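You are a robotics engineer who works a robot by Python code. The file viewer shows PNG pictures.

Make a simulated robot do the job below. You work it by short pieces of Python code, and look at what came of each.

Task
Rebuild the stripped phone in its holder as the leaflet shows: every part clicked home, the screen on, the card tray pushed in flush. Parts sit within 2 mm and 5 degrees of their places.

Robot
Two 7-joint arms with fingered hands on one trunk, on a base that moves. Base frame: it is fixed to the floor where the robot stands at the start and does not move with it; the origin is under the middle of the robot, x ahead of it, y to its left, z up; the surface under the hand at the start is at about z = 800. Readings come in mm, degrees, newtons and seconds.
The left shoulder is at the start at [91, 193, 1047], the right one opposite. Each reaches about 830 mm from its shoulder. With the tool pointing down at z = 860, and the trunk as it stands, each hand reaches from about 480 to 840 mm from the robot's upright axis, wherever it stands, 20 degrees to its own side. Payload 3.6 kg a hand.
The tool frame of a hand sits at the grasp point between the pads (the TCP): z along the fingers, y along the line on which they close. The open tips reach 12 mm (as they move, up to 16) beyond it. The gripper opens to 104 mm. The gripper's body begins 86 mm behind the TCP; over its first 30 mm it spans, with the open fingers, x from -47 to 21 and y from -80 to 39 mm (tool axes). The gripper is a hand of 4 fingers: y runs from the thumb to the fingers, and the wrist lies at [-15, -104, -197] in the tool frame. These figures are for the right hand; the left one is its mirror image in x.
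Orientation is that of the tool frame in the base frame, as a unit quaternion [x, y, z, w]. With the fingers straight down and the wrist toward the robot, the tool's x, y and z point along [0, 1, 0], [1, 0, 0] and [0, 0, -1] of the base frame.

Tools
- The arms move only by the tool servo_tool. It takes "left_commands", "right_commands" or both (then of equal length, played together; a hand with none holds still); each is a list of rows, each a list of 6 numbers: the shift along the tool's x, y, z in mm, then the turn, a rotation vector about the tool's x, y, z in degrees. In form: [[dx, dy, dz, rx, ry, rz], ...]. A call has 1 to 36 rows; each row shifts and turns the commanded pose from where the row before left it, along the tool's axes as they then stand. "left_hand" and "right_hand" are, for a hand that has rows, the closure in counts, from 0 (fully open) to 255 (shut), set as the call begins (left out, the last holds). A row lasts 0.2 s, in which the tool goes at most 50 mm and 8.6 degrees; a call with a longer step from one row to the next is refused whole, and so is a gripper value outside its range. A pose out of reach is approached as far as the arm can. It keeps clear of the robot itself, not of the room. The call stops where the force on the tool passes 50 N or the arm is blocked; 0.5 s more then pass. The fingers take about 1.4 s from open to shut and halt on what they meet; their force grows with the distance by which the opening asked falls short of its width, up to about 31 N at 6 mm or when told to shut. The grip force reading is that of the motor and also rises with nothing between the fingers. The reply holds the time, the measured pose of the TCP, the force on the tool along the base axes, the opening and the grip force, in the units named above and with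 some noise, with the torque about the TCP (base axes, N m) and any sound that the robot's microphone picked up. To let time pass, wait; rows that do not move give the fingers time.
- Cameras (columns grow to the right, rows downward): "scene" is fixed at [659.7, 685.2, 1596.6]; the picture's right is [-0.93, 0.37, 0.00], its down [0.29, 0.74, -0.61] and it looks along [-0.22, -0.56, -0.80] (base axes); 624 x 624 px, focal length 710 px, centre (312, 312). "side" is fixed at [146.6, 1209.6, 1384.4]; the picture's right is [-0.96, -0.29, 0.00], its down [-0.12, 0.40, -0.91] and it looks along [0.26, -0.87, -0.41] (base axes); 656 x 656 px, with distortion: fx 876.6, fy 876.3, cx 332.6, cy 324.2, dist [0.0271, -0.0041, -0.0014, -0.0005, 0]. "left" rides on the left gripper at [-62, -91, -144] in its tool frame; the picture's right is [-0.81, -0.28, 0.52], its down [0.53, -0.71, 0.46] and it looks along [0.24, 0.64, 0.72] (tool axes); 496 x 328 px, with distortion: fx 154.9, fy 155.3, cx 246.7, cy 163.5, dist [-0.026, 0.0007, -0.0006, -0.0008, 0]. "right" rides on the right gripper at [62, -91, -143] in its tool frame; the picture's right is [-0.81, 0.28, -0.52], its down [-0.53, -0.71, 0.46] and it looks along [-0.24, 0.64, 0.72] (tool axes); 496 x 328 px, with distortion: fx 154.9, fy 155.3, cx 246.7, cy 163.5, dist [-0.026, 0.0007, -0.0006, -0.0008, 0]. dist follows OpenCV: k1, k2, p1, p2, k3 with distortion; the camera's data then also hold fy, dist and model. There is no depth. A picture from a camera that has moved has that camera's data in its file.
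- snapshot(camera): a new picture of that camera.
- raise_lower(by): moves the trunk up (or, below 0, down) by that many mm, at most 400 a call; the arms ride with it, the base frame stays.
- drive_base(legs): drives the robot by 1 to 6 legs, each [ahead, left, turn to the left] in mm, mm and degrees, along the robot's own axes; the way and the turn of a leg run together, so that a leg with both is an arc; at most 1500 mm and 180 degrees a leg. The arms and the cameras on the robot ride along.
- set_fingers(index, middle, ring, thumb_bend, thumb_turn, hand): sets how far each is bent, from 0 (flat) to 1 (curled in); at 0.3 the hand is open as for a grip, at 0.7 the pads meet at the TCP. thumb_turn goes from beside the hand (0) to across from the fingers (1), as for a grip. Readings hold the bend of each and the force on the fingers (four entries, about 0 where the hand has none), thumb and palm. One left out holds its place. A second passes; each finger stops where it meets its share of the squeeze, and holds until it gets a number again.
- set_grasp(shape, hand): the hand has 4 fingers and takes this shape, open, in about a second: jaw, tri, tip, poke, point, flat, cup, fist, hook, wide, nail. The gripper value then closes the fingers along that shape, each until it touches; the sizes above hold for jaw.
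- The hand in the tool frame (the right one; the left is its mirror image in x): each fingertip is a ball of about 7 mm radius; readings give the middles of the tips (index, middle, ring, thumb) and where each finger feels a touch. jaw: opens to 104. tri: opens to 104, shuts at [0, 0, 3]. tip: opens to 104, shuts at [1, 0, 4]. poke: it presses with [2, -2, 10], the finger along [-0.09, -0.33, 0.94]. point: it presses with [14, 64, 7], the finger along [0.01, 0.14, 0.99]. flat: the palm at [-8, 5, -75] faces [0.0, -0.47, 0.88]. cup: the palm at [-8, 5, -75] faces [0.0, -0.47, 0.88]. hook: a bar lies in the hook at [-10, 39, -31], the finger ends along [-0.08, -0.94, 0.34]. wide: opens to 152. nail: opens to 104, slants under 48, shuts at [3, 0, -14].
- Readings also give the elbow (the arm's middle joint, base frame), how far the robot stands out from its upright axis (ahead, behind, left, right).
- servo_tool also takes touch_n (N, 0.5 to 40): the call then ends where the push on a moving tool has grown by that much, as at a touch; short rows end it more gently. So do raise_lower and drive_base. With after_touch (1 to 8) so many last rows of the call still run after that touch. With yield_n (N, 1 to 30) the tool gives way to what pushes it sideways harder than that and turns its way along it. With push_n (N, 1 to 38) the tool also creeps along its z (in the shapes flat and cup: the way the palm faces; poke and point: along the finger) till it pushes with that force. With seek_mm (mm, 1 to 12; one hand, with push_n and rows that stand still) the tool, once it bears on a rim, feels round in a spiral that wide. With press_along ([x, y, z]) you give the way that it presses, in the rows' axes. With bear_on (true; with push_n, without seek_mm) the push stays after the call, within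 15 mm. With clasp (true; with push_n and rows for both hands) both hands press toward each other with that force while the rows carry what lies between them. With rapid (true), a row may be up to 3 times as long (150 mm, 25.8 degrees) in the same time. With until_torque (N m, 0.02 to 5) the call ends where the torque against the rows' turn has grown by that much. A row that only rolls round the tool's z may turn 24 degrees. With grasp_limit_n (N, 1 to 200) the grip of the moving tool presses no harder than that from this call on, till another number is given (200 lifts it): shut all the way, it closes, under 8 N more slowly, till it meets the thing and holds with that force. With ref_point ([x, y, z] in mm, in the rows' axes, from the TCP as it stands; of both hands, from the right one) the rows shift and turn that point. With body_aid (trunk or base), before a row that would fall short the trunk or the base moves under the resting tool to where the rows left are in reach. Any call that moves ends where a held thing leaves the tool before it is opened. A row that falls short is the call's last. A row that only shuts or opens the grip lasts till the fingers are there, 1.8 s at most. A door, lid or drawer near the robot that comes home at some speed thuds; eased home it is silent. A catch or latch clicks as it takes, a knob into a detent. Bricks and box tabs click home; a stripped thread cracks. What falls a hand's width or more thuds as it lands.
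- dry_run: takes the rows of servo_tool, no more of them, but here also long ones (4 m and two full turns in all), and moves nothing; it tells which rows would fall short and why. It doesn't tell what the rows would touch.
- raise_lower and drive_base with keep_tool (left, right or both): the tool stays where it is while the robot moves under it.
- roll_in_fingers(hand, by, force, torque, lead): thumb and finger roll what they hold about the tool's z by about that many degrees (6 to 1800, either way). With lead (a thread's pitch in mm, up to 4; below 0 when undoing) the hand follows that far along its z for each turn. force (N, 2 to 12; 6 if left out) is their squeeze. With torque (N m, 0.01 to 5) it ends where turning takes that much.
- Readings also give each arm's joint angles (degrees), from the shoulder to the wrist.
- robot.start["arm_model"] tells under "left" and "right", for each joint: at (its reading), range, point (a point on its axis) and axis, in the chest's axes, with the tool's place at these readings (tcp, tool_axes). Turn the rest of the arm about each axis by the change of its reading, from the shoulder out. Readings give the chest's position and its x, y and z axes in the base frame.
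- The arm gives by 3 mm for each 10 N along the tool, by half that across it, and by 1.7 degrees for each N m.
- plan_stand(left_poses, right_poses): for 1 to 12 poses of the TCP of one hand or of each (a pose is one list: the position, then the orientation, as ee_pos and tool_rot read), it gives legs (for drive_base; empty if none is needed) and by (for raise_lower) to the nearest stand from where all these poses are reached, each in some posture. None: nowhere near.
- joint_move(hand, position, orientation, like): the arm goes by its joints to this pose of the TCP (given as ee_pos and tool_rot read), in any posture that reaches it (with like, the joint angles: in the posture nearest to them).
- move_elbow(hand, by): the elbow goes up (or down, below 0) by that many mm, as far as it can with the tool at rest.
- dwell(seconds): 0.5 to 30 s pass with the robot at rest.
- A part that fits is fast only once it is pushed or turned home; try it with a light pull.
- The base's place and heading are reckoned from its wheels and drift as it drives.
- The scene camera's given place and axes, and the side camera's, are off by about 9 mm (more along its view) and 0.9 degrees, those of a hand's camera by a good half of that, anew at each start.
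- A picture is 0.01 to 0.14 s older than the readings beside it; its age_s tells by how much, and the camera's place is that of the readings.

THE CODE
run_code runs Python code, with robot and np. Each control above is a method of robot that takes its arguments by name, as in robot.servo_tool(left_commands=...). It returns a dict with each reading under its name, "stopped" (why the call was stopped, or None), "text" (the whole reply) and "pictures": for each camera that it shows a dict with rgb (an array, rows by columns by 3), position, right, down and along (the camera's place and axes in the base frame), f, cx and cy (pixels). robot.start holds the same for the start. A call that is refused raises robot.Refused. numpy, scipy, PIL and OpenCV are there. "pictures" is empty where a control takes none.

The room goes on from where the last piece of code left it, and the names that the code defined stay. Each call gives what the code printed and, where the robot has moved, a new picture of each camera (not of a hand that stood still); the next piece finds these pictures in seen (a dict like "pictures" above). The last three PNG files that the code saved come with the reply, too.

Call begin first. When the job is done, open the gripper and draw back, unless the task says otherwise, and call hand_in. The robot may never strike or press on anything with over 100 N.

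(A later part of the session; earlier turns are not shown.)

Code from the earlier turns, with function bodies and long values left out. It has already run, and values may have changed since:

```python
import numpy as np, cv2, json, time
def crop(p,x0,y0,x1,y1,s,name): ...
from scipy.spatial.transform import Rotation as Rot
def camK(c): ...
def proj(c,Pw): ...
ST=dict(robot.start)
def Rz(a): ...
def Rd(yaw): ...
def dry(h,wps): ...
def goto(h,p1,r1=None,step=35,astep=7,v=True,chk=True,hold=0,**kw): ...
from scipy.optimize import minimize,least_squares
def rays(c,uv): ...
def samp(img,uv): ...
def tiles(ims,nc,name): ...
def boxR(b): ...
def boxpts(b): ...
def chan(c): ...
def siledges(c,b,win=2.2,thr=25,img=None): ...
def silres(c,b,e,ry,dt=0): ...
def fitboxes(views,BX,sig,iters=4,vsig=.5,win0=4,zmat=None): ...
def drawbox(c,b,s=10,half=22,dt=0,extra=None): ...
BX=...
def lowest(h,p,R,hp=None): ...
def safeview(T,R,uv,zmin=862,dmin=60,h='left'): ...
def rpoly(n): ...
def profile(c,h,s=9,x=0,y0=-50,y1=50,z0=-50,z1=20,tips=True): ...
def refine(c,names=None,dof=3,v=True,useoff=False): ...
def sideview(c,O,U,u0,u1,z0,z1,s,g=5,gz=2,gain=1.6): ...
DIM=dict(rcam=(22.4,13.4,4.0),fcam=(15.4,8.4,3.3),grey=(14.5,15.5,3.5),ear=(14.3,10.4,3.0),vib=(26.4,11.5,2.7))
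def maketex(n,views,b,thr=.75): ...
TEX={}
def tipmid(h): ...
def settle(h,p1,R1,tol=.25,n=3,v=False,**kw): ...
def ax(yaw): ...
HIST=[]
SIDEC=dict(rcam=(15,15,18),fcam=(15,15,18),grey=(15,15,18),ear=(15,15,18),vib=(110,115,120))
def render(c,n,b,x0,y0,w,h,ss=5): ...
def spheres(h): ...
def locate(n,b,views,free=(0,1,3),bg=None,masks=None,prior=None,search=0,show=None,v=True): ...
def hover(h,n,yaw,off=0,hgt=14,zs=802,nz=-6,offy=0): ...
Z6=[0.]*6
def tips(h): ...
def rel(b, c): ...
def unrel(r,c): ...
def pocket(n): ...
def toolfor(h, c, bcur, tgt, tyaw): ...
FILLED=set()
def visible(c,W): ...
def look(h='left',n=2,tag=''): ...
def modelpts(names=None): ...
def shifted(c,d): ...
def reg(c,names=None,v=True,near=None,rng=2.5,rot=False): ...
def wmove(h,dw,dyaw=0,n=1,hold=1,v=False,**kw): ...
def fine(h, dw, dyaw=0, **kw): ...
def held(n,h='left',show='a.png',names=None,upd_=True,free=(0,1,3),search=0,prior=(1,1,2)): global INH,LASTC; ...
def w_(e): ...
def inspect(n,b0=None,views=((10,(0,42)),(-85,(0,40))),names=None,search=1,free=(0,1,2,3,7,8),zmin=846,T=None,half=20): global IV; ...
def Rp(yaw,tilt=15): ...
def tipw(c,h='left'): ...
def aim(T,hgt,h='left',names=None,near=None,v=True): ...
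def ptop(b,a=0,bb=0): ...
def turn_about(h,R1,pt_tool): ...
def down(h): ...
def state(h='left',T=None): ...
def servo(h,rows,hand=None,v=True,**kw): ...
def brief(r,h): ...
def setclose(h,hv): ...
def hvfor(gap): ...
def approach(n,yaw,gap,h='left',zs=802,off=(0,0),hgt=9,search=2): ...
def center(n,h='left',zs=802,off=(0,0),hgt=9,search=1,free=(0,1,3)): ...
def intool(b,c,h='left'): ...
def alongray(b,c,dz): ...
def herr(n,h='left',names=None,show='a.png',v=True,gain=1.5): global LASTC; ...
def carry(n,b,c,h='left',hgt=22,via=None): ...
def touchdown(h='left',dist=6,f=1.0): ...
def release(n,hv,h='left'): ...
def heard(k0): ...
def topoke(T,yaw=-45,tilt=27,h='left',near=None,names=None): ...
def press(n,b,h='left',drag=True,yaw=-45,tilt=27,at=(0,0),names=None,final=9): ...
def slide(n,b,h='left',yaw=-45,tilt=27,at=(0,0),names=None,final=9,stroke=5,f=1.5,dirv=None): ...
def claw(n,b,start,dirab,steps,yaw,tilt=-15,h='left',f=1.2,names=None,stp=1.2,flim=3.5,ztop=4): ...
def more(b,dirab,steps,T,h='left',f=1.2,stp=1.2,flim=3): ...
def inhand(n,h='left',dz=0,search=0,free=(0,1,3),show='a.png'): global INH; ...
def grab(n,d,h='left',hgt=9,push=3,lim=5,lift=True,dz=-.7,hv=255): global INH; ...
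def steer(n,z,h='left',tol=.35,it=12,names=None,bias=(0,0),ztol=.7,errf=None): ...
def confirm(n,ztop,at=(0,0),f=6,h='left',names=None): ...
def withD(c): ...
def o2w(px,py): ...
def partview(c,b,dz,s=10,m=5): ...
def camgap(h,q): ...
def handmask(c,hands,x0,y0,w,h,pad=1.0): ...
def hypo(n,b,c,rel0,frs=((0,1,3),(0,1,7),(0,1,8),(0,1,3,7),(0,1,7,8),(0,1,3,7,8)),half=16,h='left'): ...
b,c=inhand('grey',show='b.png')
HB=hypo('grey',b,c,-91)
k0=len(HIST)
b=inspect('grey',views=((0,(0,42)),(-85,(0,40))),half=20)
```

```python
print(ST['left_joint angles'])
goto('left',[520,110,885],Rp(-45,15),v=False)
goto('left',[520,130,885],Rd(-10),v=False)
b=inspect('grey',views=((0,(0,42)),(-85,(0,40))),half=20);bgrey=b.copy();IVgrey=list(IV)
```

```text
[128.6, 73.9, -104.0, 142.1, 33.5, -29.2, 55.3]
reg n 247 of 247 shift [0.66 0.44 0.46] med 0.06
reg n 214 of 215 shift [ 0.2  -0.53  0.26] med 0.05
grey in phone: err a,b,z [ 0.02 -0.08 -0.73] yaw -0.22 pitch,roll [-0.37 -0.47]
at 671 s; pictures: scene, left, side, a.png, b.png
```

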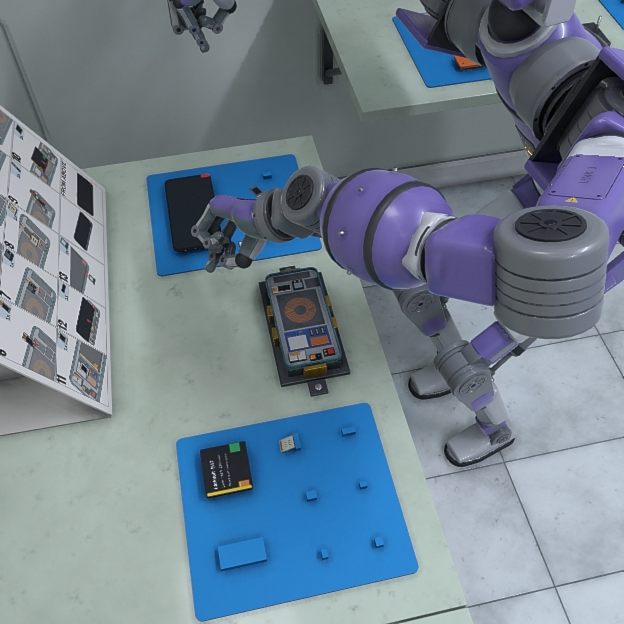

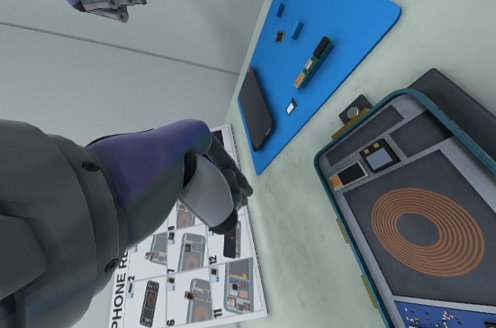

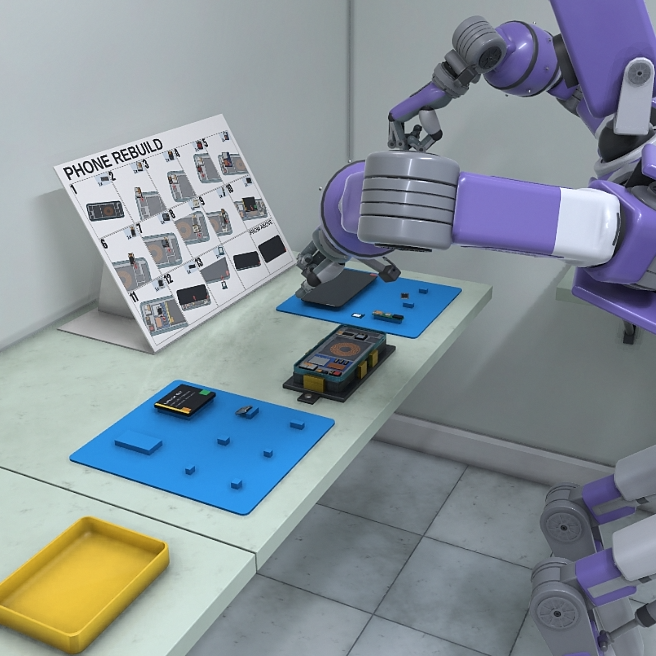

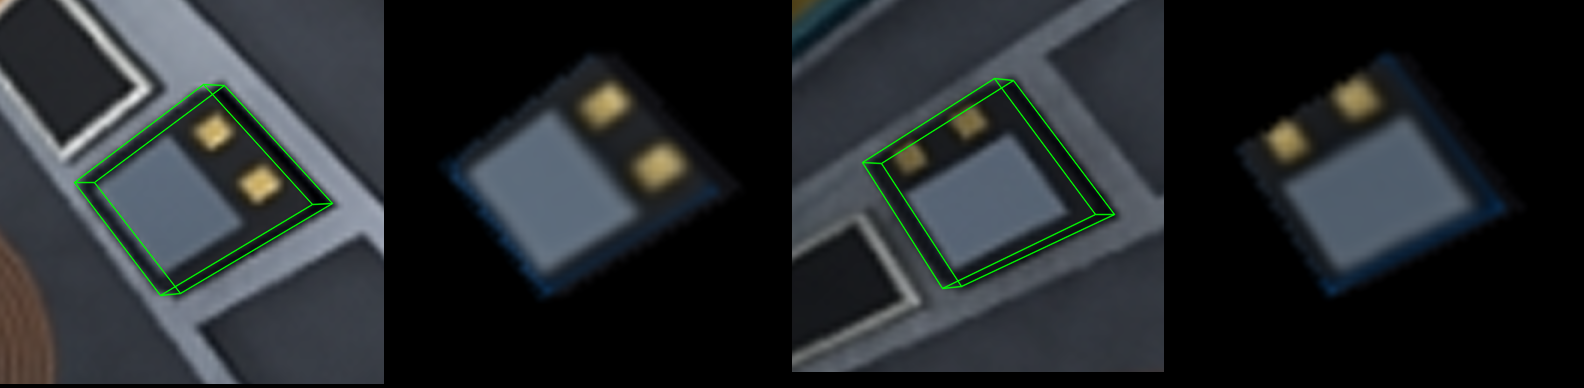

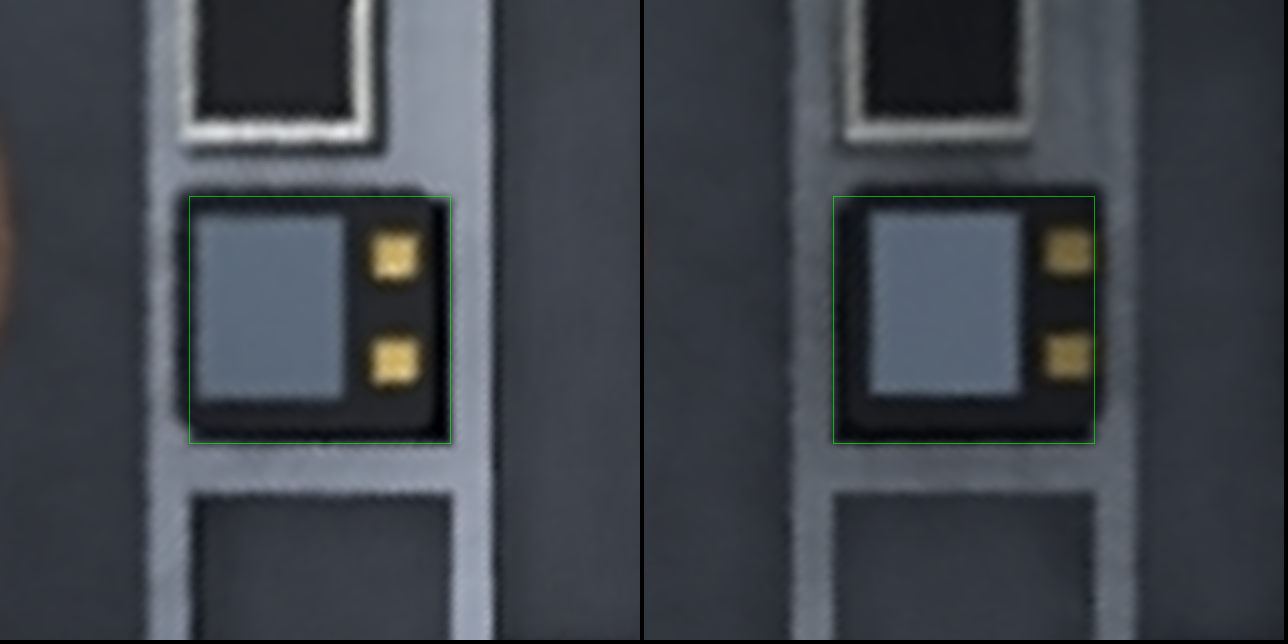

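```python
goto('left',[560,200,900],Rd(-40),v=False)
T=np.array([552,304,806.]);SV8=[]
for yaw,tilt,uv in [(-60,(0,42),(385,160)),(-20,(0,45),(385,160)),(30,(0,42),(385,160)),(75,(0,35),(385,160)),(75,(0,0),(330,170)),(0,(-25,10),(330,200))]:
    R=Rd(yaw)*Rot.from_euler('xy',tilt,degrees=True);p,d=safeview(T,R,uv,840)
    o=dry('left',[(p,R)])
    if not o['text'].startswith('every'): print(yaw,o['text'][:200]);continue
    goto('left',p,R,hold=2,v=False);c=look(n=3);SV8.append(c);print(yaw,p,c['position']-T,d,camgap('left',c['q'])[0].round())
tiles([drawbox(c,BX['sim'],8,30) for c in SV8],3,'a.png')
```

```text
-60 [662.94 310.7  865.47] [-58.89  20.39 123.45] 138 95.0
-20 [634.01 378.77 865.29] [-56.86 -34.31 113.05] 132 95.0
30 [545.3  414.94 865.47] [-15.33 -59.34 120.77] 138 95.0
75 [463.87 375.28 864.1 ] [ 17.91 -53.62 134.98] 150 95.0
75 [462.97 333.62 851.71] [-52.22 -77.55 187.73] 210 95.0
0 [557.07 365.74 884.16] [-140.37  -16.3   155.75] 210 95.0
at 686 s; pictures: scene, left, side, a.png
```

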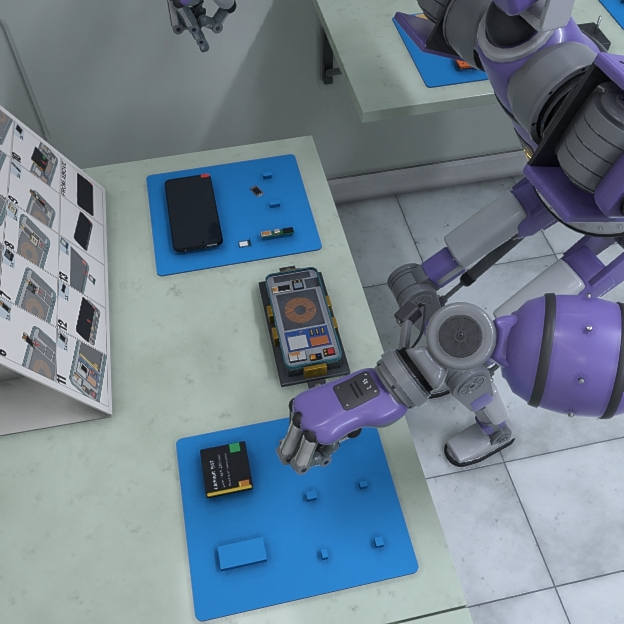

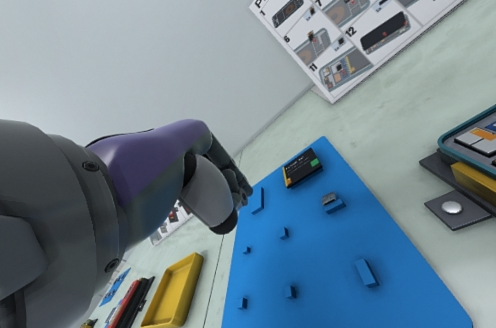

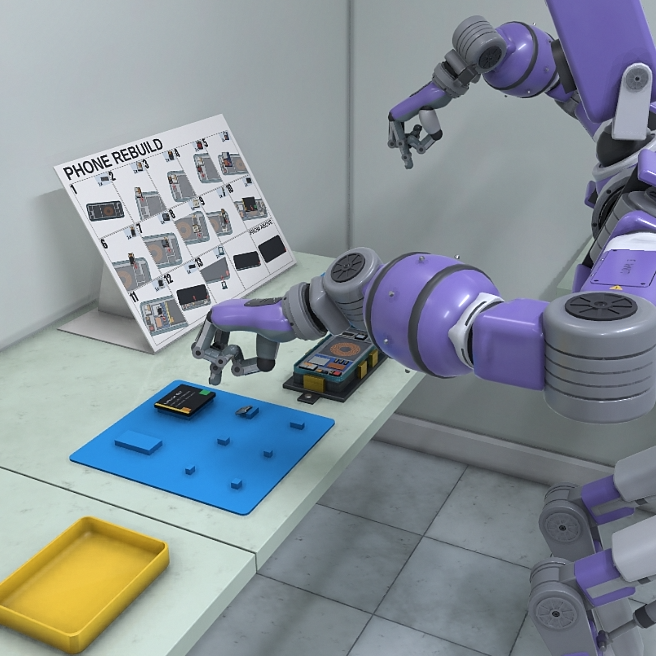

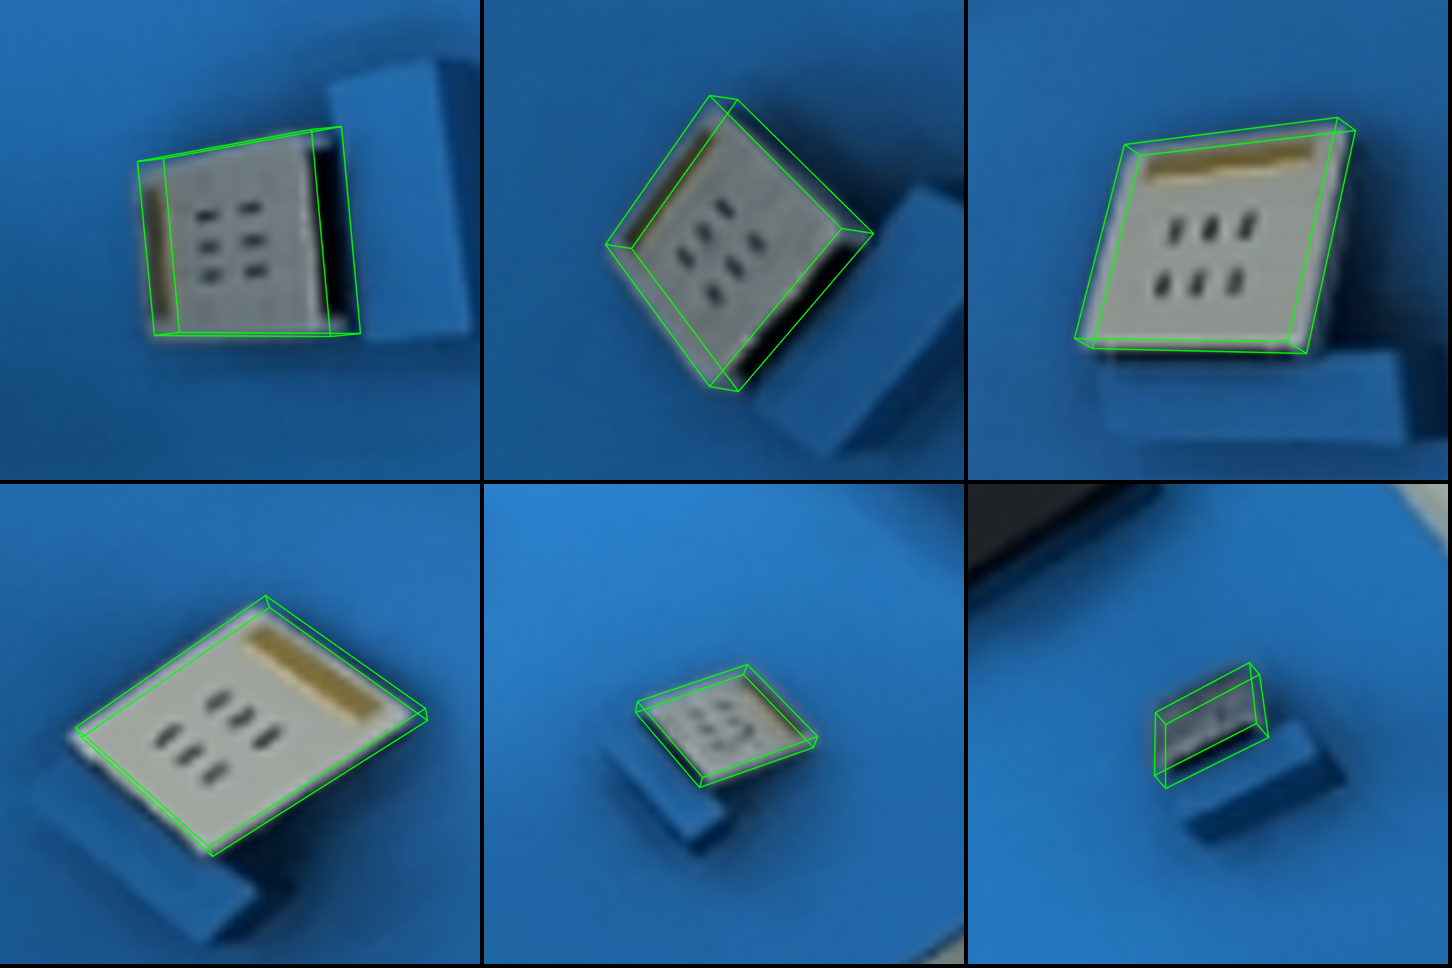

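```python
BX['sim'][4:7]=[18.6,15.8,2.8]
B_1,dts=fitboxes(SV8[:5],BX,{'sim':[2,2,2,5,.6,.6,.6,6,3]},iters=5,vsig=.7,win0=3)
print(B_1,dts)
SV8r=[shifted(c,d) for c,d in zip(SV8[:5],dts)]
bs=B_1['sim'];print(boxpts(bs))
tiles([drawbox(c,bs,8,30) for c in SV8r],3,'a.png')
TEX['sim']=maketex('sim',SV8r,bs);DIM['sim']=tuple(bs[4:7]);SIDEC['sim']=(90,95,95);BX['sim']=bs.copy()
tiles([partview(c,bs,bs[6],12,3) for c in SV8r[:4]]+[cv2.resize(np.clip(TEX['sim'],0,255).astype(np.uint8),None,fx=2,fy=2)],5,'b.png')
```

```text
med res 0.11 n 247
{'sim': array([551.63, 304.4 , 806.12, -13.42,  18.92,  15.93,   2.09,  23.78,  -4.08])} [[ 0.03 -0.08 -1.39]
 [-0.14 -0.6   0.22]
 [ 0.13 -0.15  0.81]
 [ 0.33  0.17 -0.27]
 [-0.26  0.66  0.03]]
[[541.59 298.63 810.45]
 [542.45 298.58 812.36]
 [544.84 314.19 809.42]
 [545.69 314.14 811.33]
 [558.43 294.61 802.83]
 [559.28 294.56 804.73]
 [561.67 310.18 801.79]
 [562.53 310.13 803.7 ]]
sim [1.2 1.1 1.3 1.3 0.6]
at 686 s; pictures: a.png, b.png
```

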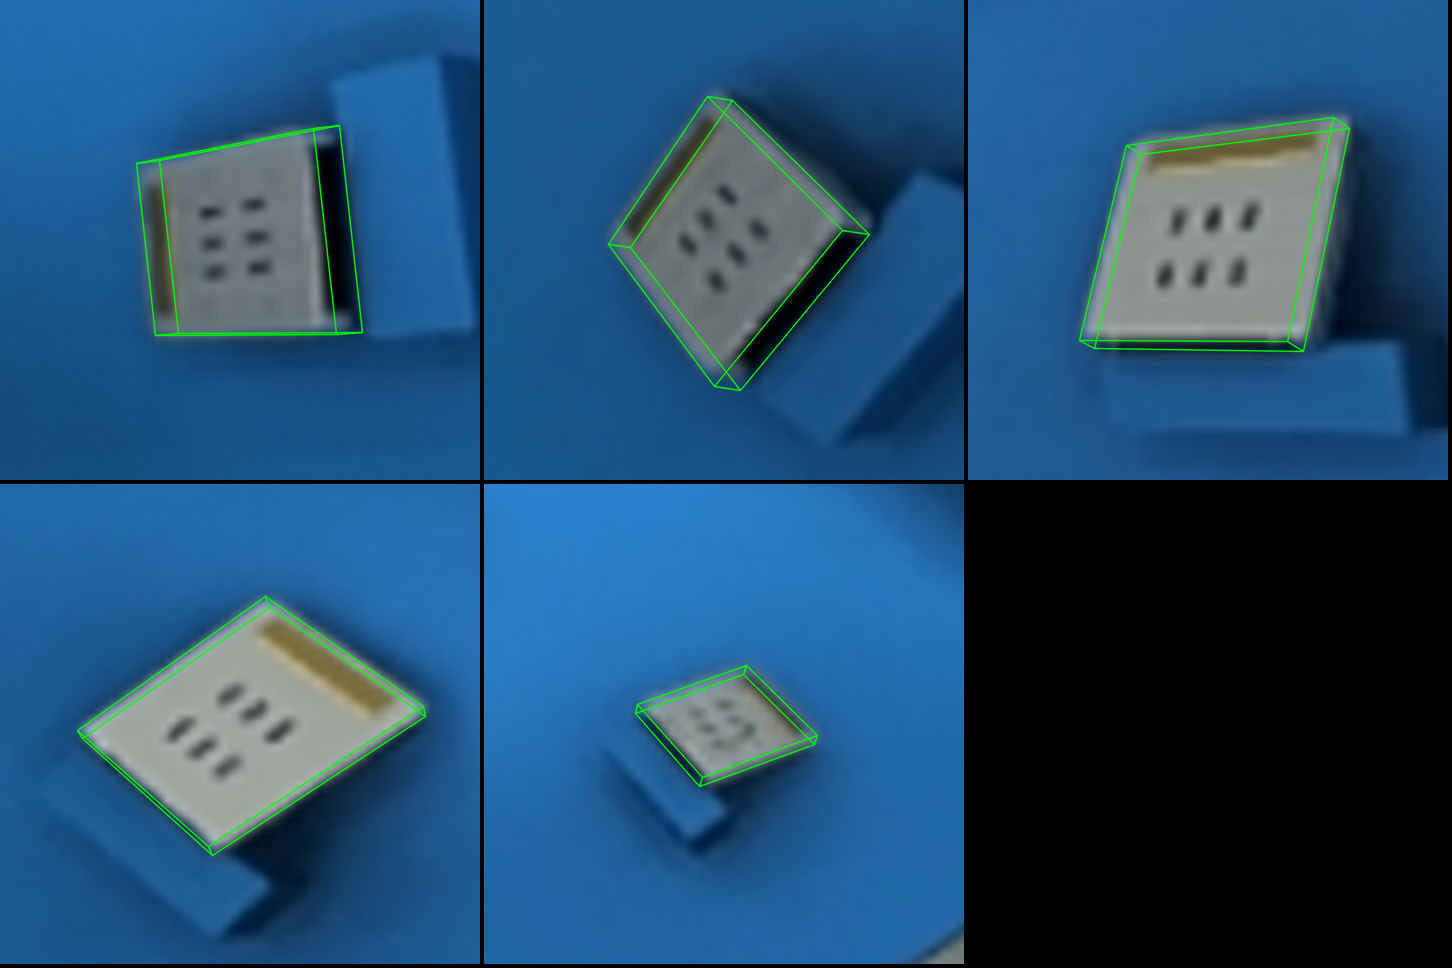

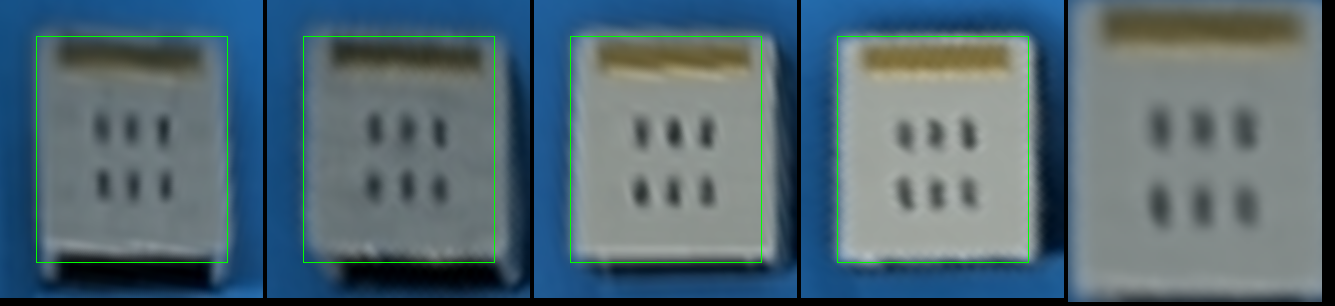

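```python
goto('left',[550,305,880],Rd(40),v=False)
b,d=approach('sim',76.6,25,off=(-2.5,0),hgt=14)
c=look('left',2);crop(c,200,120,320,240,6,'b.png')
```

```text
sim -> [551.31 304.77 806.12 -12.45] [23.78 -4.08] rms [10.5]
moved since survey [-0.32  0.36] 1.0 hand off by [-2.03 -0.04 -0.33] idx [ -3.1  16.3 -14.2] th [ -2.4 -17.2 -15.1] ff [0.1, 0.0, 0.1, 0.0, 0.0, 0.1]
at 694 s; pictures: scene, left, side, a.png, b.png
```

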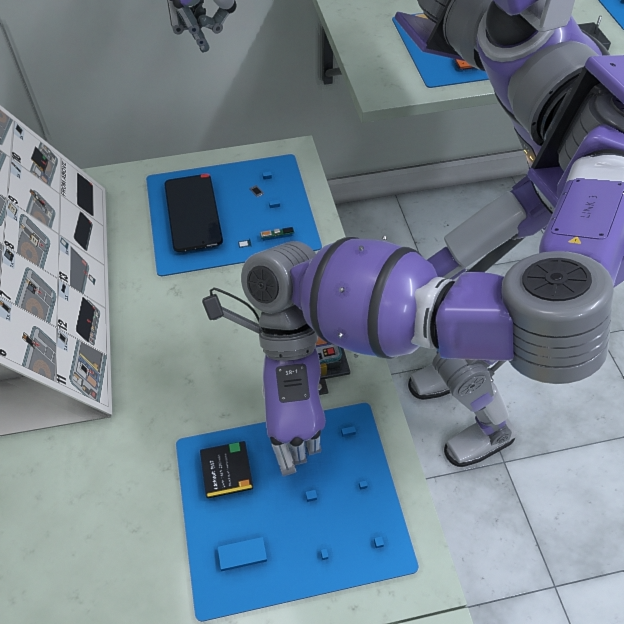

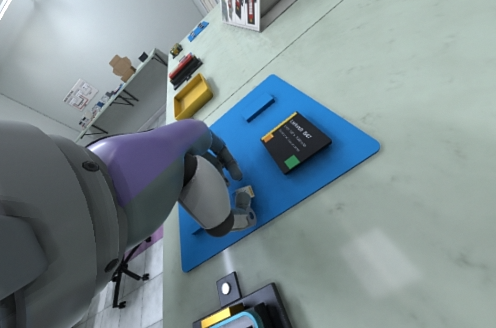

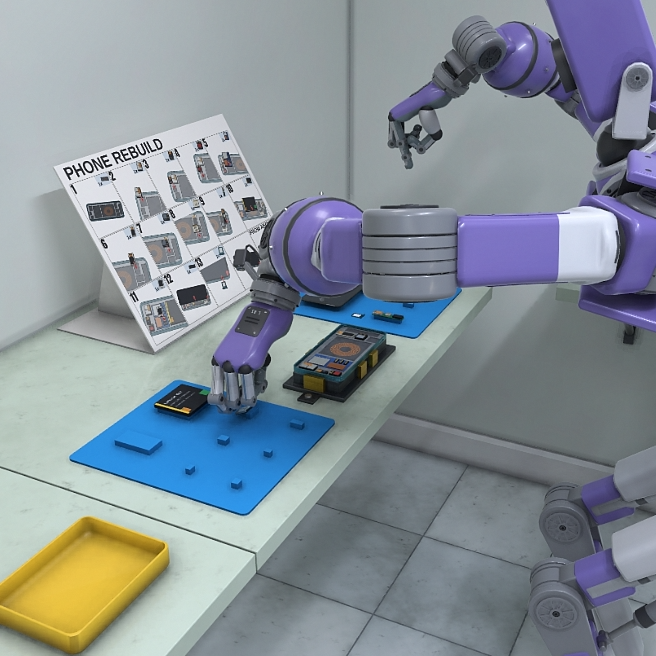

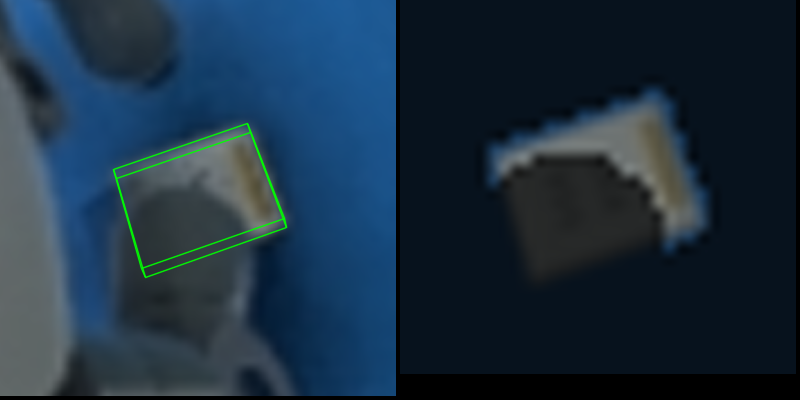

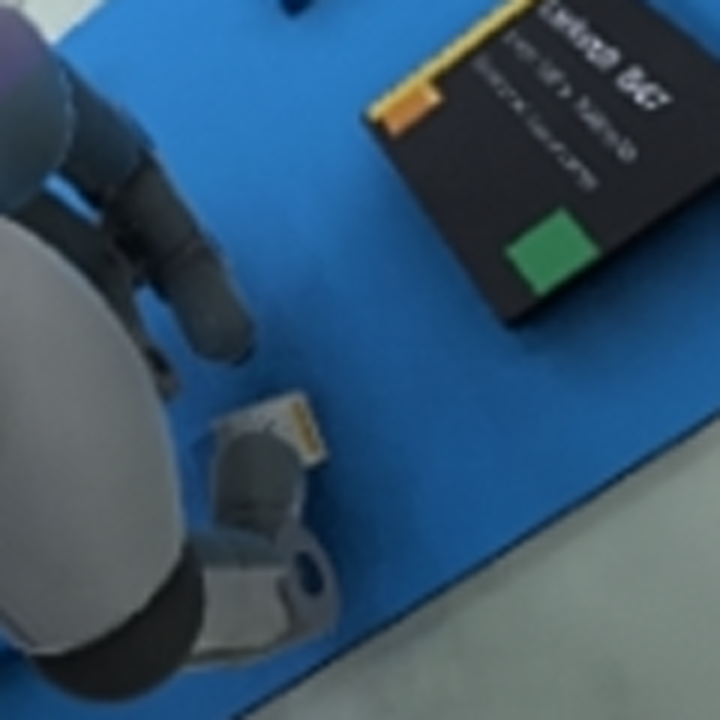

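```python
BX['sim']=b.copy()
wmove('left',np.array([d[0]+.5,d[1],d[2]-4]),n=2)
c=look('left',2);b=locate('sim',b,[c],bg=True,masks=[c['occ']],search=1);print(intool(b,c))
touchdown('left',12,1.2)
wmove('left',np.array([0,0,1.2]),n=1)
c=look('left',2);ims=[drawbox(c,b,10,25)]
servo('left',[Z6]*6,hand=255,grasp_limit_n=3.5);print(tips('left'))
c=look('left',2);ims+=[drawbox(c,b,10,25)]
wmove('left',np.array([14,-3,1.5]),n=6,v=True);print(tips('left'))
c=look('left',2);b[:2]+=[14,-3];ims+=[drawbox(c,b,10,25)]
tiles(ims,3,'a.png')
```

```text
sim -> [552.45 304.09 806.12 -13.13] [23.78 -4.08] rms [13.4]
[-1.71 -0.69 -0.17]
t=699.8 pos=[551.3, 305.7, 796.4] F=[0.1, 0.2, 1.9] w=17.7 gf=0.0 STOP: stopped in row 20 (left hand): the force on the tool changed by as much as was asked; the commanded pose now l | left_touch: [[-6.5, 12.4, -7.1], None, None, None]
idx [ -3.1  16.3 -14.2] th [ -2.4 -17.2 -15.1] ff [1.5, 0.0, 0.0, 0.0, 0.1, 0.0]
t=702.4 pos=[551.3, 305.5, 797.9] F=[1.7, 0.6, 1.9] w=11.9 gf=3.7 meanF=[0.18, 0.29, 1.04] | left_touch: [[-1.6, 7.9, -11.3], None, None, [-1.1, -7.8, -11.8]]
idx [ -3.7  13.4 -14. ] th [ -1.4 -13.8 -15.3] ff [3.4, 0.1, 0.1, 0.0, 2.6, 0.0]
t=704.1 pos=[564.6, 301.8, 799.4] F=[0.4, 0.4, 0.3] w=11.0 gf=3.4 | left_touch: [[-2.7, 6.6, -11.6], None, None, [-1.5, -9.4, -7.7]]
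idx [ -3.7  12.1 -14.1] th [ -3.4 -14.  -15.6] ff [2.5, 0.0, 0.1, 0.1, 2.4, 0.0]
at 704 s; pictures: scene, left, side, a.png
```

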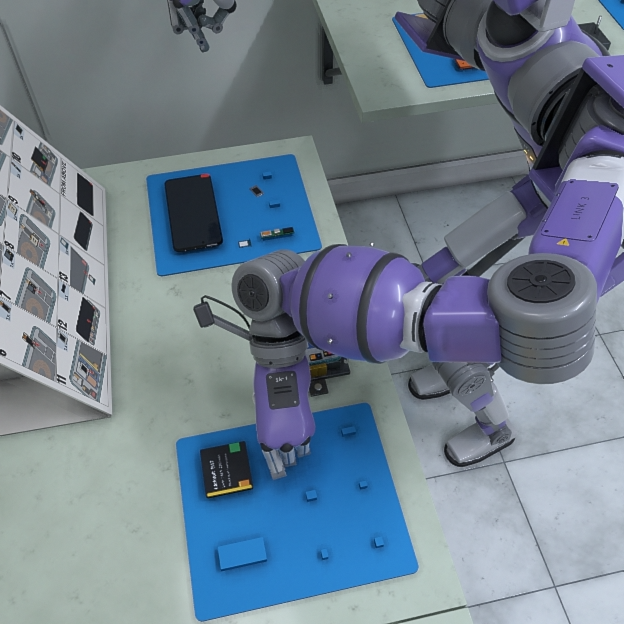

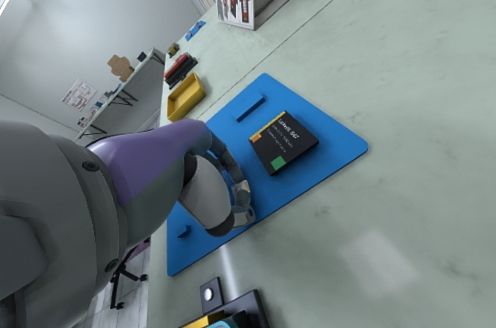

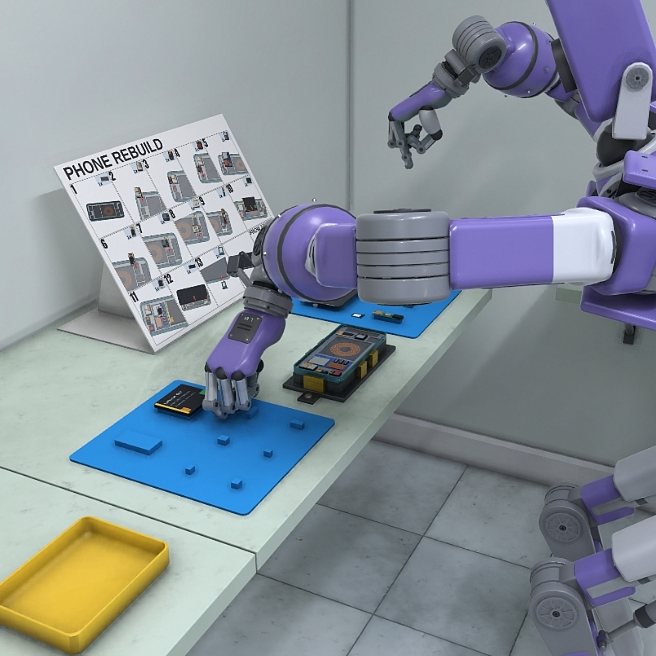

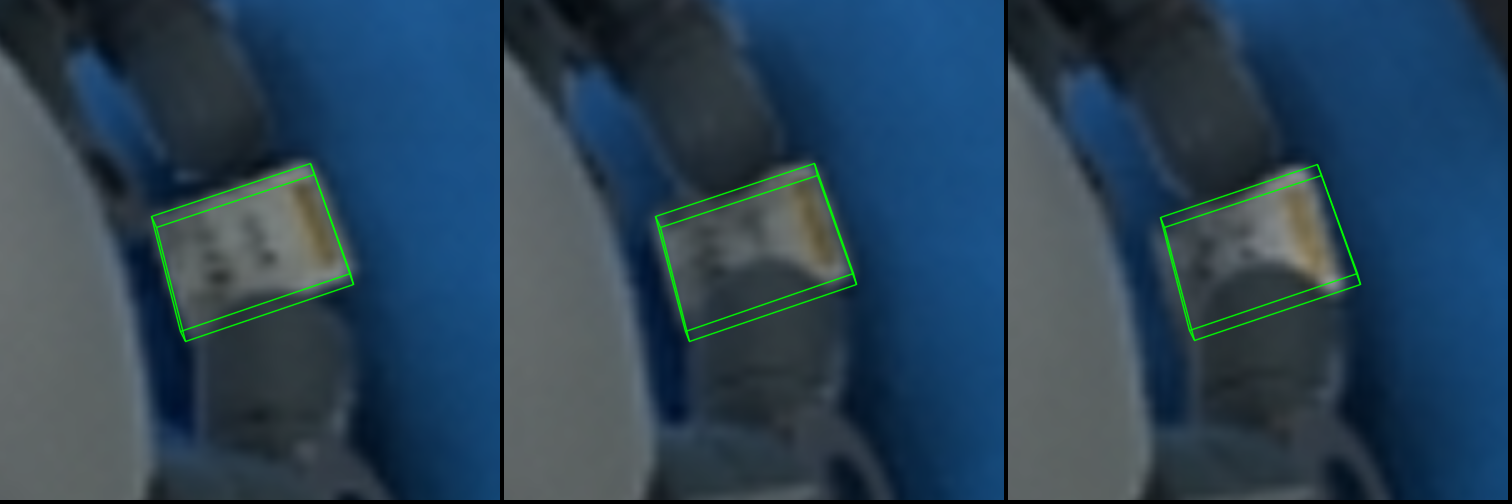

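```python
wmove('left',np.array([4,6,0.]),n=3)
touchdown('left',4.8,1.0)
release('sim',hvfor(27))
T=np.array([569,308,804.]);SV8=[]
wmove('left',np.array([0,0,25.]),n=2,hold=0)
for yaw,tilt,uv in [(75,(0,35),(385,160)),(30,(0,42),(385,160)),(-20,(0,45),(385,160)),(-65,(0,42),(385,160)),(-20,(-25,10),(370,200))]:
    R=Rd(yaw)*Rot.from_euler('xy',tilt,degrees=True);p,d=safeview(T,R,uv,836)
    o=dry('left',[(p,R)])
    if not o['text'].startswith('every'): print(yaw,o['text'][:200]);continue
    goto('left',p,R,hold=2,v=False);c=look(n=3);SV8.append(c)
b=BX['sim'].copy();b[:3]=[568,308,802];b[7:]=0;b[6]=3.2
b=locate('sim',b,SV8[:4],bg=True,search=4);BX['sim']=b
tiles([drawbox(c,b,8,30) for c in SV8],3,'a.png')
```

```text
t=706.1 pos=[568.8, 308.2, 797.2] F=[0.1, 0.1, 1.0] w=10.9 gf=3.4 STOP: stopped in row 3 (left hand): the force on the tool changed by as much as was asked; the commanded pose now li | left_touch: [[-1.8, 7.2, -11.4], None, None, [-1.4, -9.3, -8.2]]
idx [ -3.7  12.1 -14.1] th [ -3.4 -14.  -15.6] ff [3.0, 0.0, 0.1, 0.1, 2.6, 0.0]
t=707.5 pos=[568.9, 308.1, 797.1] F=[-0.3, -0.2, 0.4] w=19.2 gf=0.1 meanF=[-0.16, 0.12, 0.19]
idx [ -1.6  17.  -13.9] th [ -3.  -16.4 -14.5] ff [0.1, 0.1, 0.0, 0.0, 0.1, 0.0]
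sim -> [568.76 308.65 802.   -18.41] [0. 0.] rms [30.6, 25.6, 22.1, 23.5]
at 720 s; pictures: scene, left, side, a.png
```

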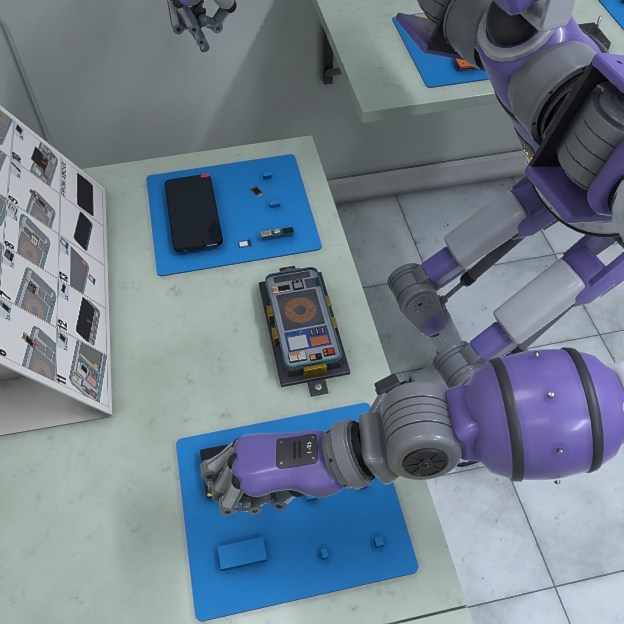

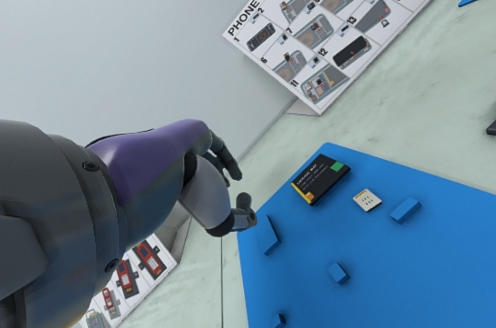

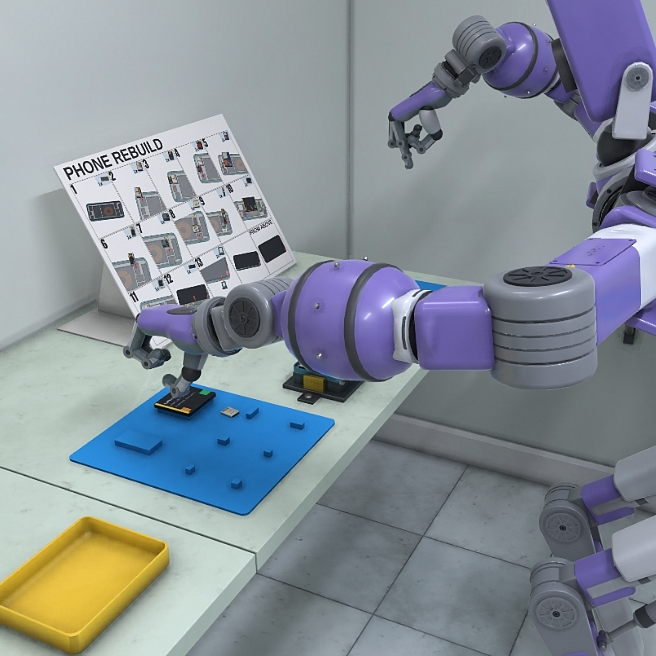

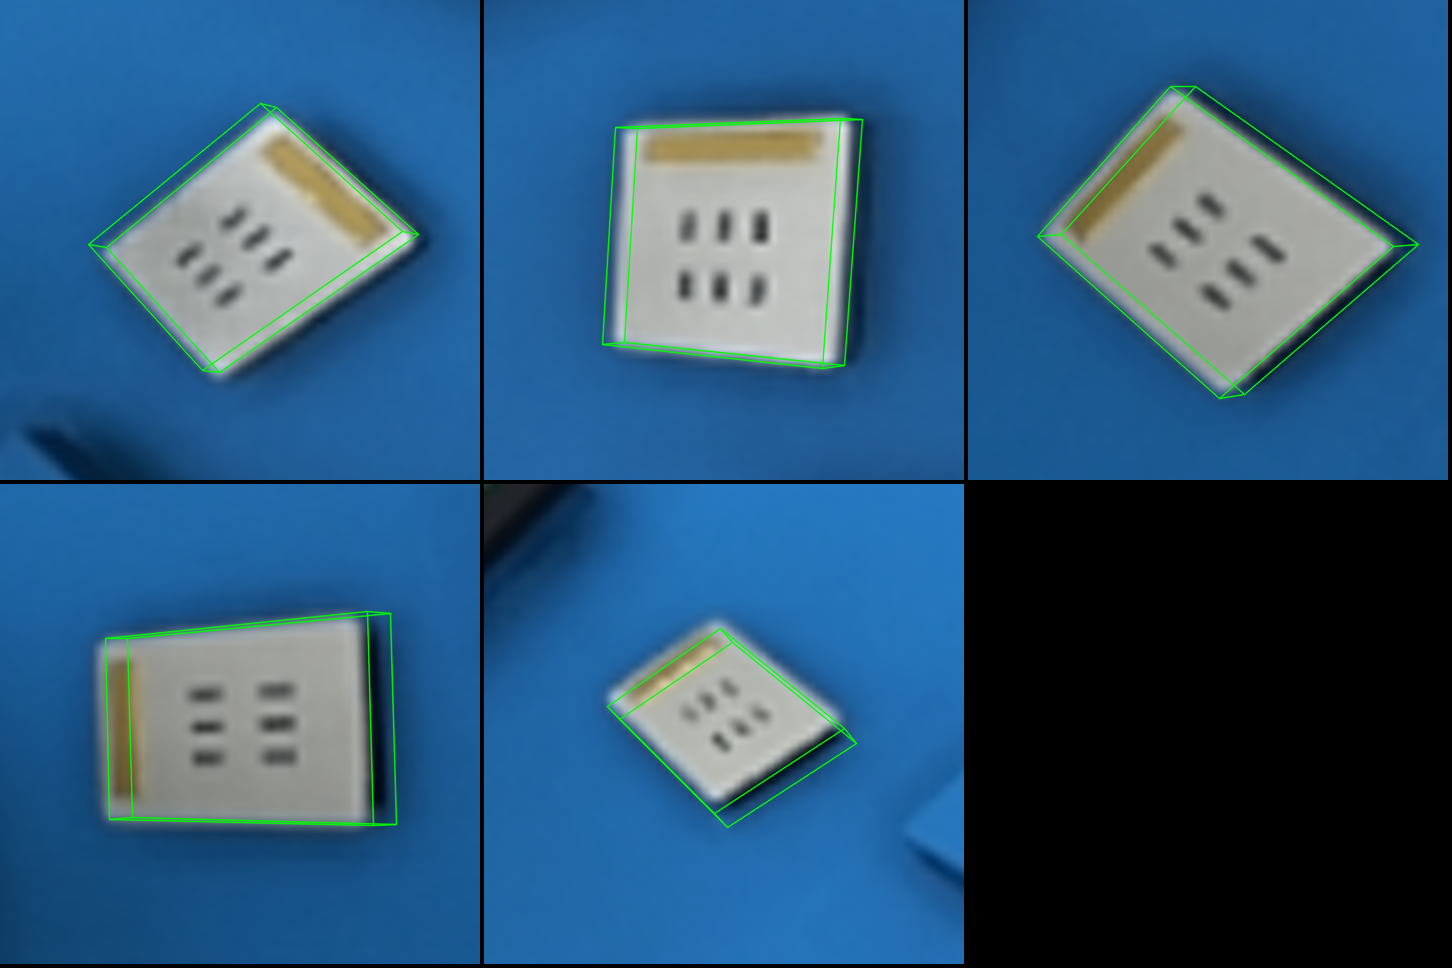

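```python
def topedges(c,b,img,win=1.5,thr=25,which=(0,1,2,3)):
    Rm=boxR(b);L,W,H=b[4:7];out=[];ts=np.linspace(-win,win,25)
    for e in which:
        axn=0 if e<2 else 1;sg=1 if e%2 else -1;half=(L,W)[axn]/2;oth=(W,L)[axn]/2
        for t in np.arange(-oth+1.8,oth-1.7,max(1.,oth/10)):
            P=np.zeros((25,3));P[:,axn]=sg*(half+ts);P[:,1-axn]=t;P[:,2]=H
            uv=proj(c,Rm.apply(P)+b[:3])
            if np.isnan(uv).any(): continue
            if c['cam']=='left' and uv[12,0]<262 and uv[12,1]>110: continue
            p=samp(img,uv)
            if np.isnan(p).any(): continue
            d=-np.gradient(p);j=np.argmax(d)
            if j<2 or j>22 or p[:j].max()-p[j:].min()<thr: continue
            f=j+.5*(d[j-1]-d[j+1])/(d[j-1]-2*d[j]+d[j+1])
            out.append((e,np.interp(f,np.arange(25),uv[:,0]),np.interp(f,np.arange(25),uv[:,1])))
    return np.array(out)
def topfit(views,b,fn,sig,vsig=.6,iters=4,win0=2.5,thr=25):
    b0=np.array(b,float);b=b0.copy();sig=np.array(sig,float);dts=np.zeros((len(views),3))
    for it in range(iters):
        obs=[]
        for vi,c in enumerate(views):
            e=topedges(shifted(c,dts[vi]),b,fn(c),win0 if it<2 else 1.5,thr)
            if len(e)>3: obs.append((vi,e,rays(c,e[:,1:3])@camK(c)[2]))
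        def res(y):
            bb=b0+y[:9]*sig;dt=y[9:].reshape(-1,3)*vsig;Ri=boxR(bb).inv();r=[]
            for vi,e,w in obs:
                o=Ri.apply(views[vi]['position']+dt[vi]-bb[:3]);w=Ri.apply(w);P=o+w*((bb[6]-o[2])/w[:,2])[:,None];k=e[:,0].astype(int)
                r.append(np.where(k<2,np.abs(P[:,0])-bb[4]/2,np.abs(P[:,1])-bb[5]/2))
            return np.concatenate(r+[y*.3])
        o=least_squares(res,np.r_[(b-b0)/np.maximum(sig,1e-9),dts.ravel()/vsig],loss='soft_l1',f_scale=.2);b=b0+o.x[:9]*sig;dts=o.x[9:].reshape(-1,3)*vsig
    print('topfit',b,'med',np.median(np.abs(o.fun)).round(2),'n',len(o.fun),'\n',dts.round(1).tolist())
    return b,[shifted(c,d) for c,d in zip(views,dts)]
b=BX['sim'].copy();b[6]=3.0
bs,SV8r=topfit(SV8,b,lambda c:c['rgbf'][...,0],[2,2,0,5,1,1,1,0,0])
tiles([drawbox(c,bs,8,30) for c in SV8r],3,'a.png')
tiles([partview(c,bs,bs[6],12,3) for c in SV8r],5,'b.png')
```

```text
topfit [568.84 308.2  802.   -18.1   19.2   15.92   3.04   0.     0.  ] med 0.05 n 314 
 [[0.2, 0.7, 0.4], [0.1, 0.1, 0.2], [-0.0, -0.3, 0.2], [-0.4, -0.4, -0.3], [-0.0, 0.1, -1.6]]
at 720 s; pictures: a.png, b.png
```

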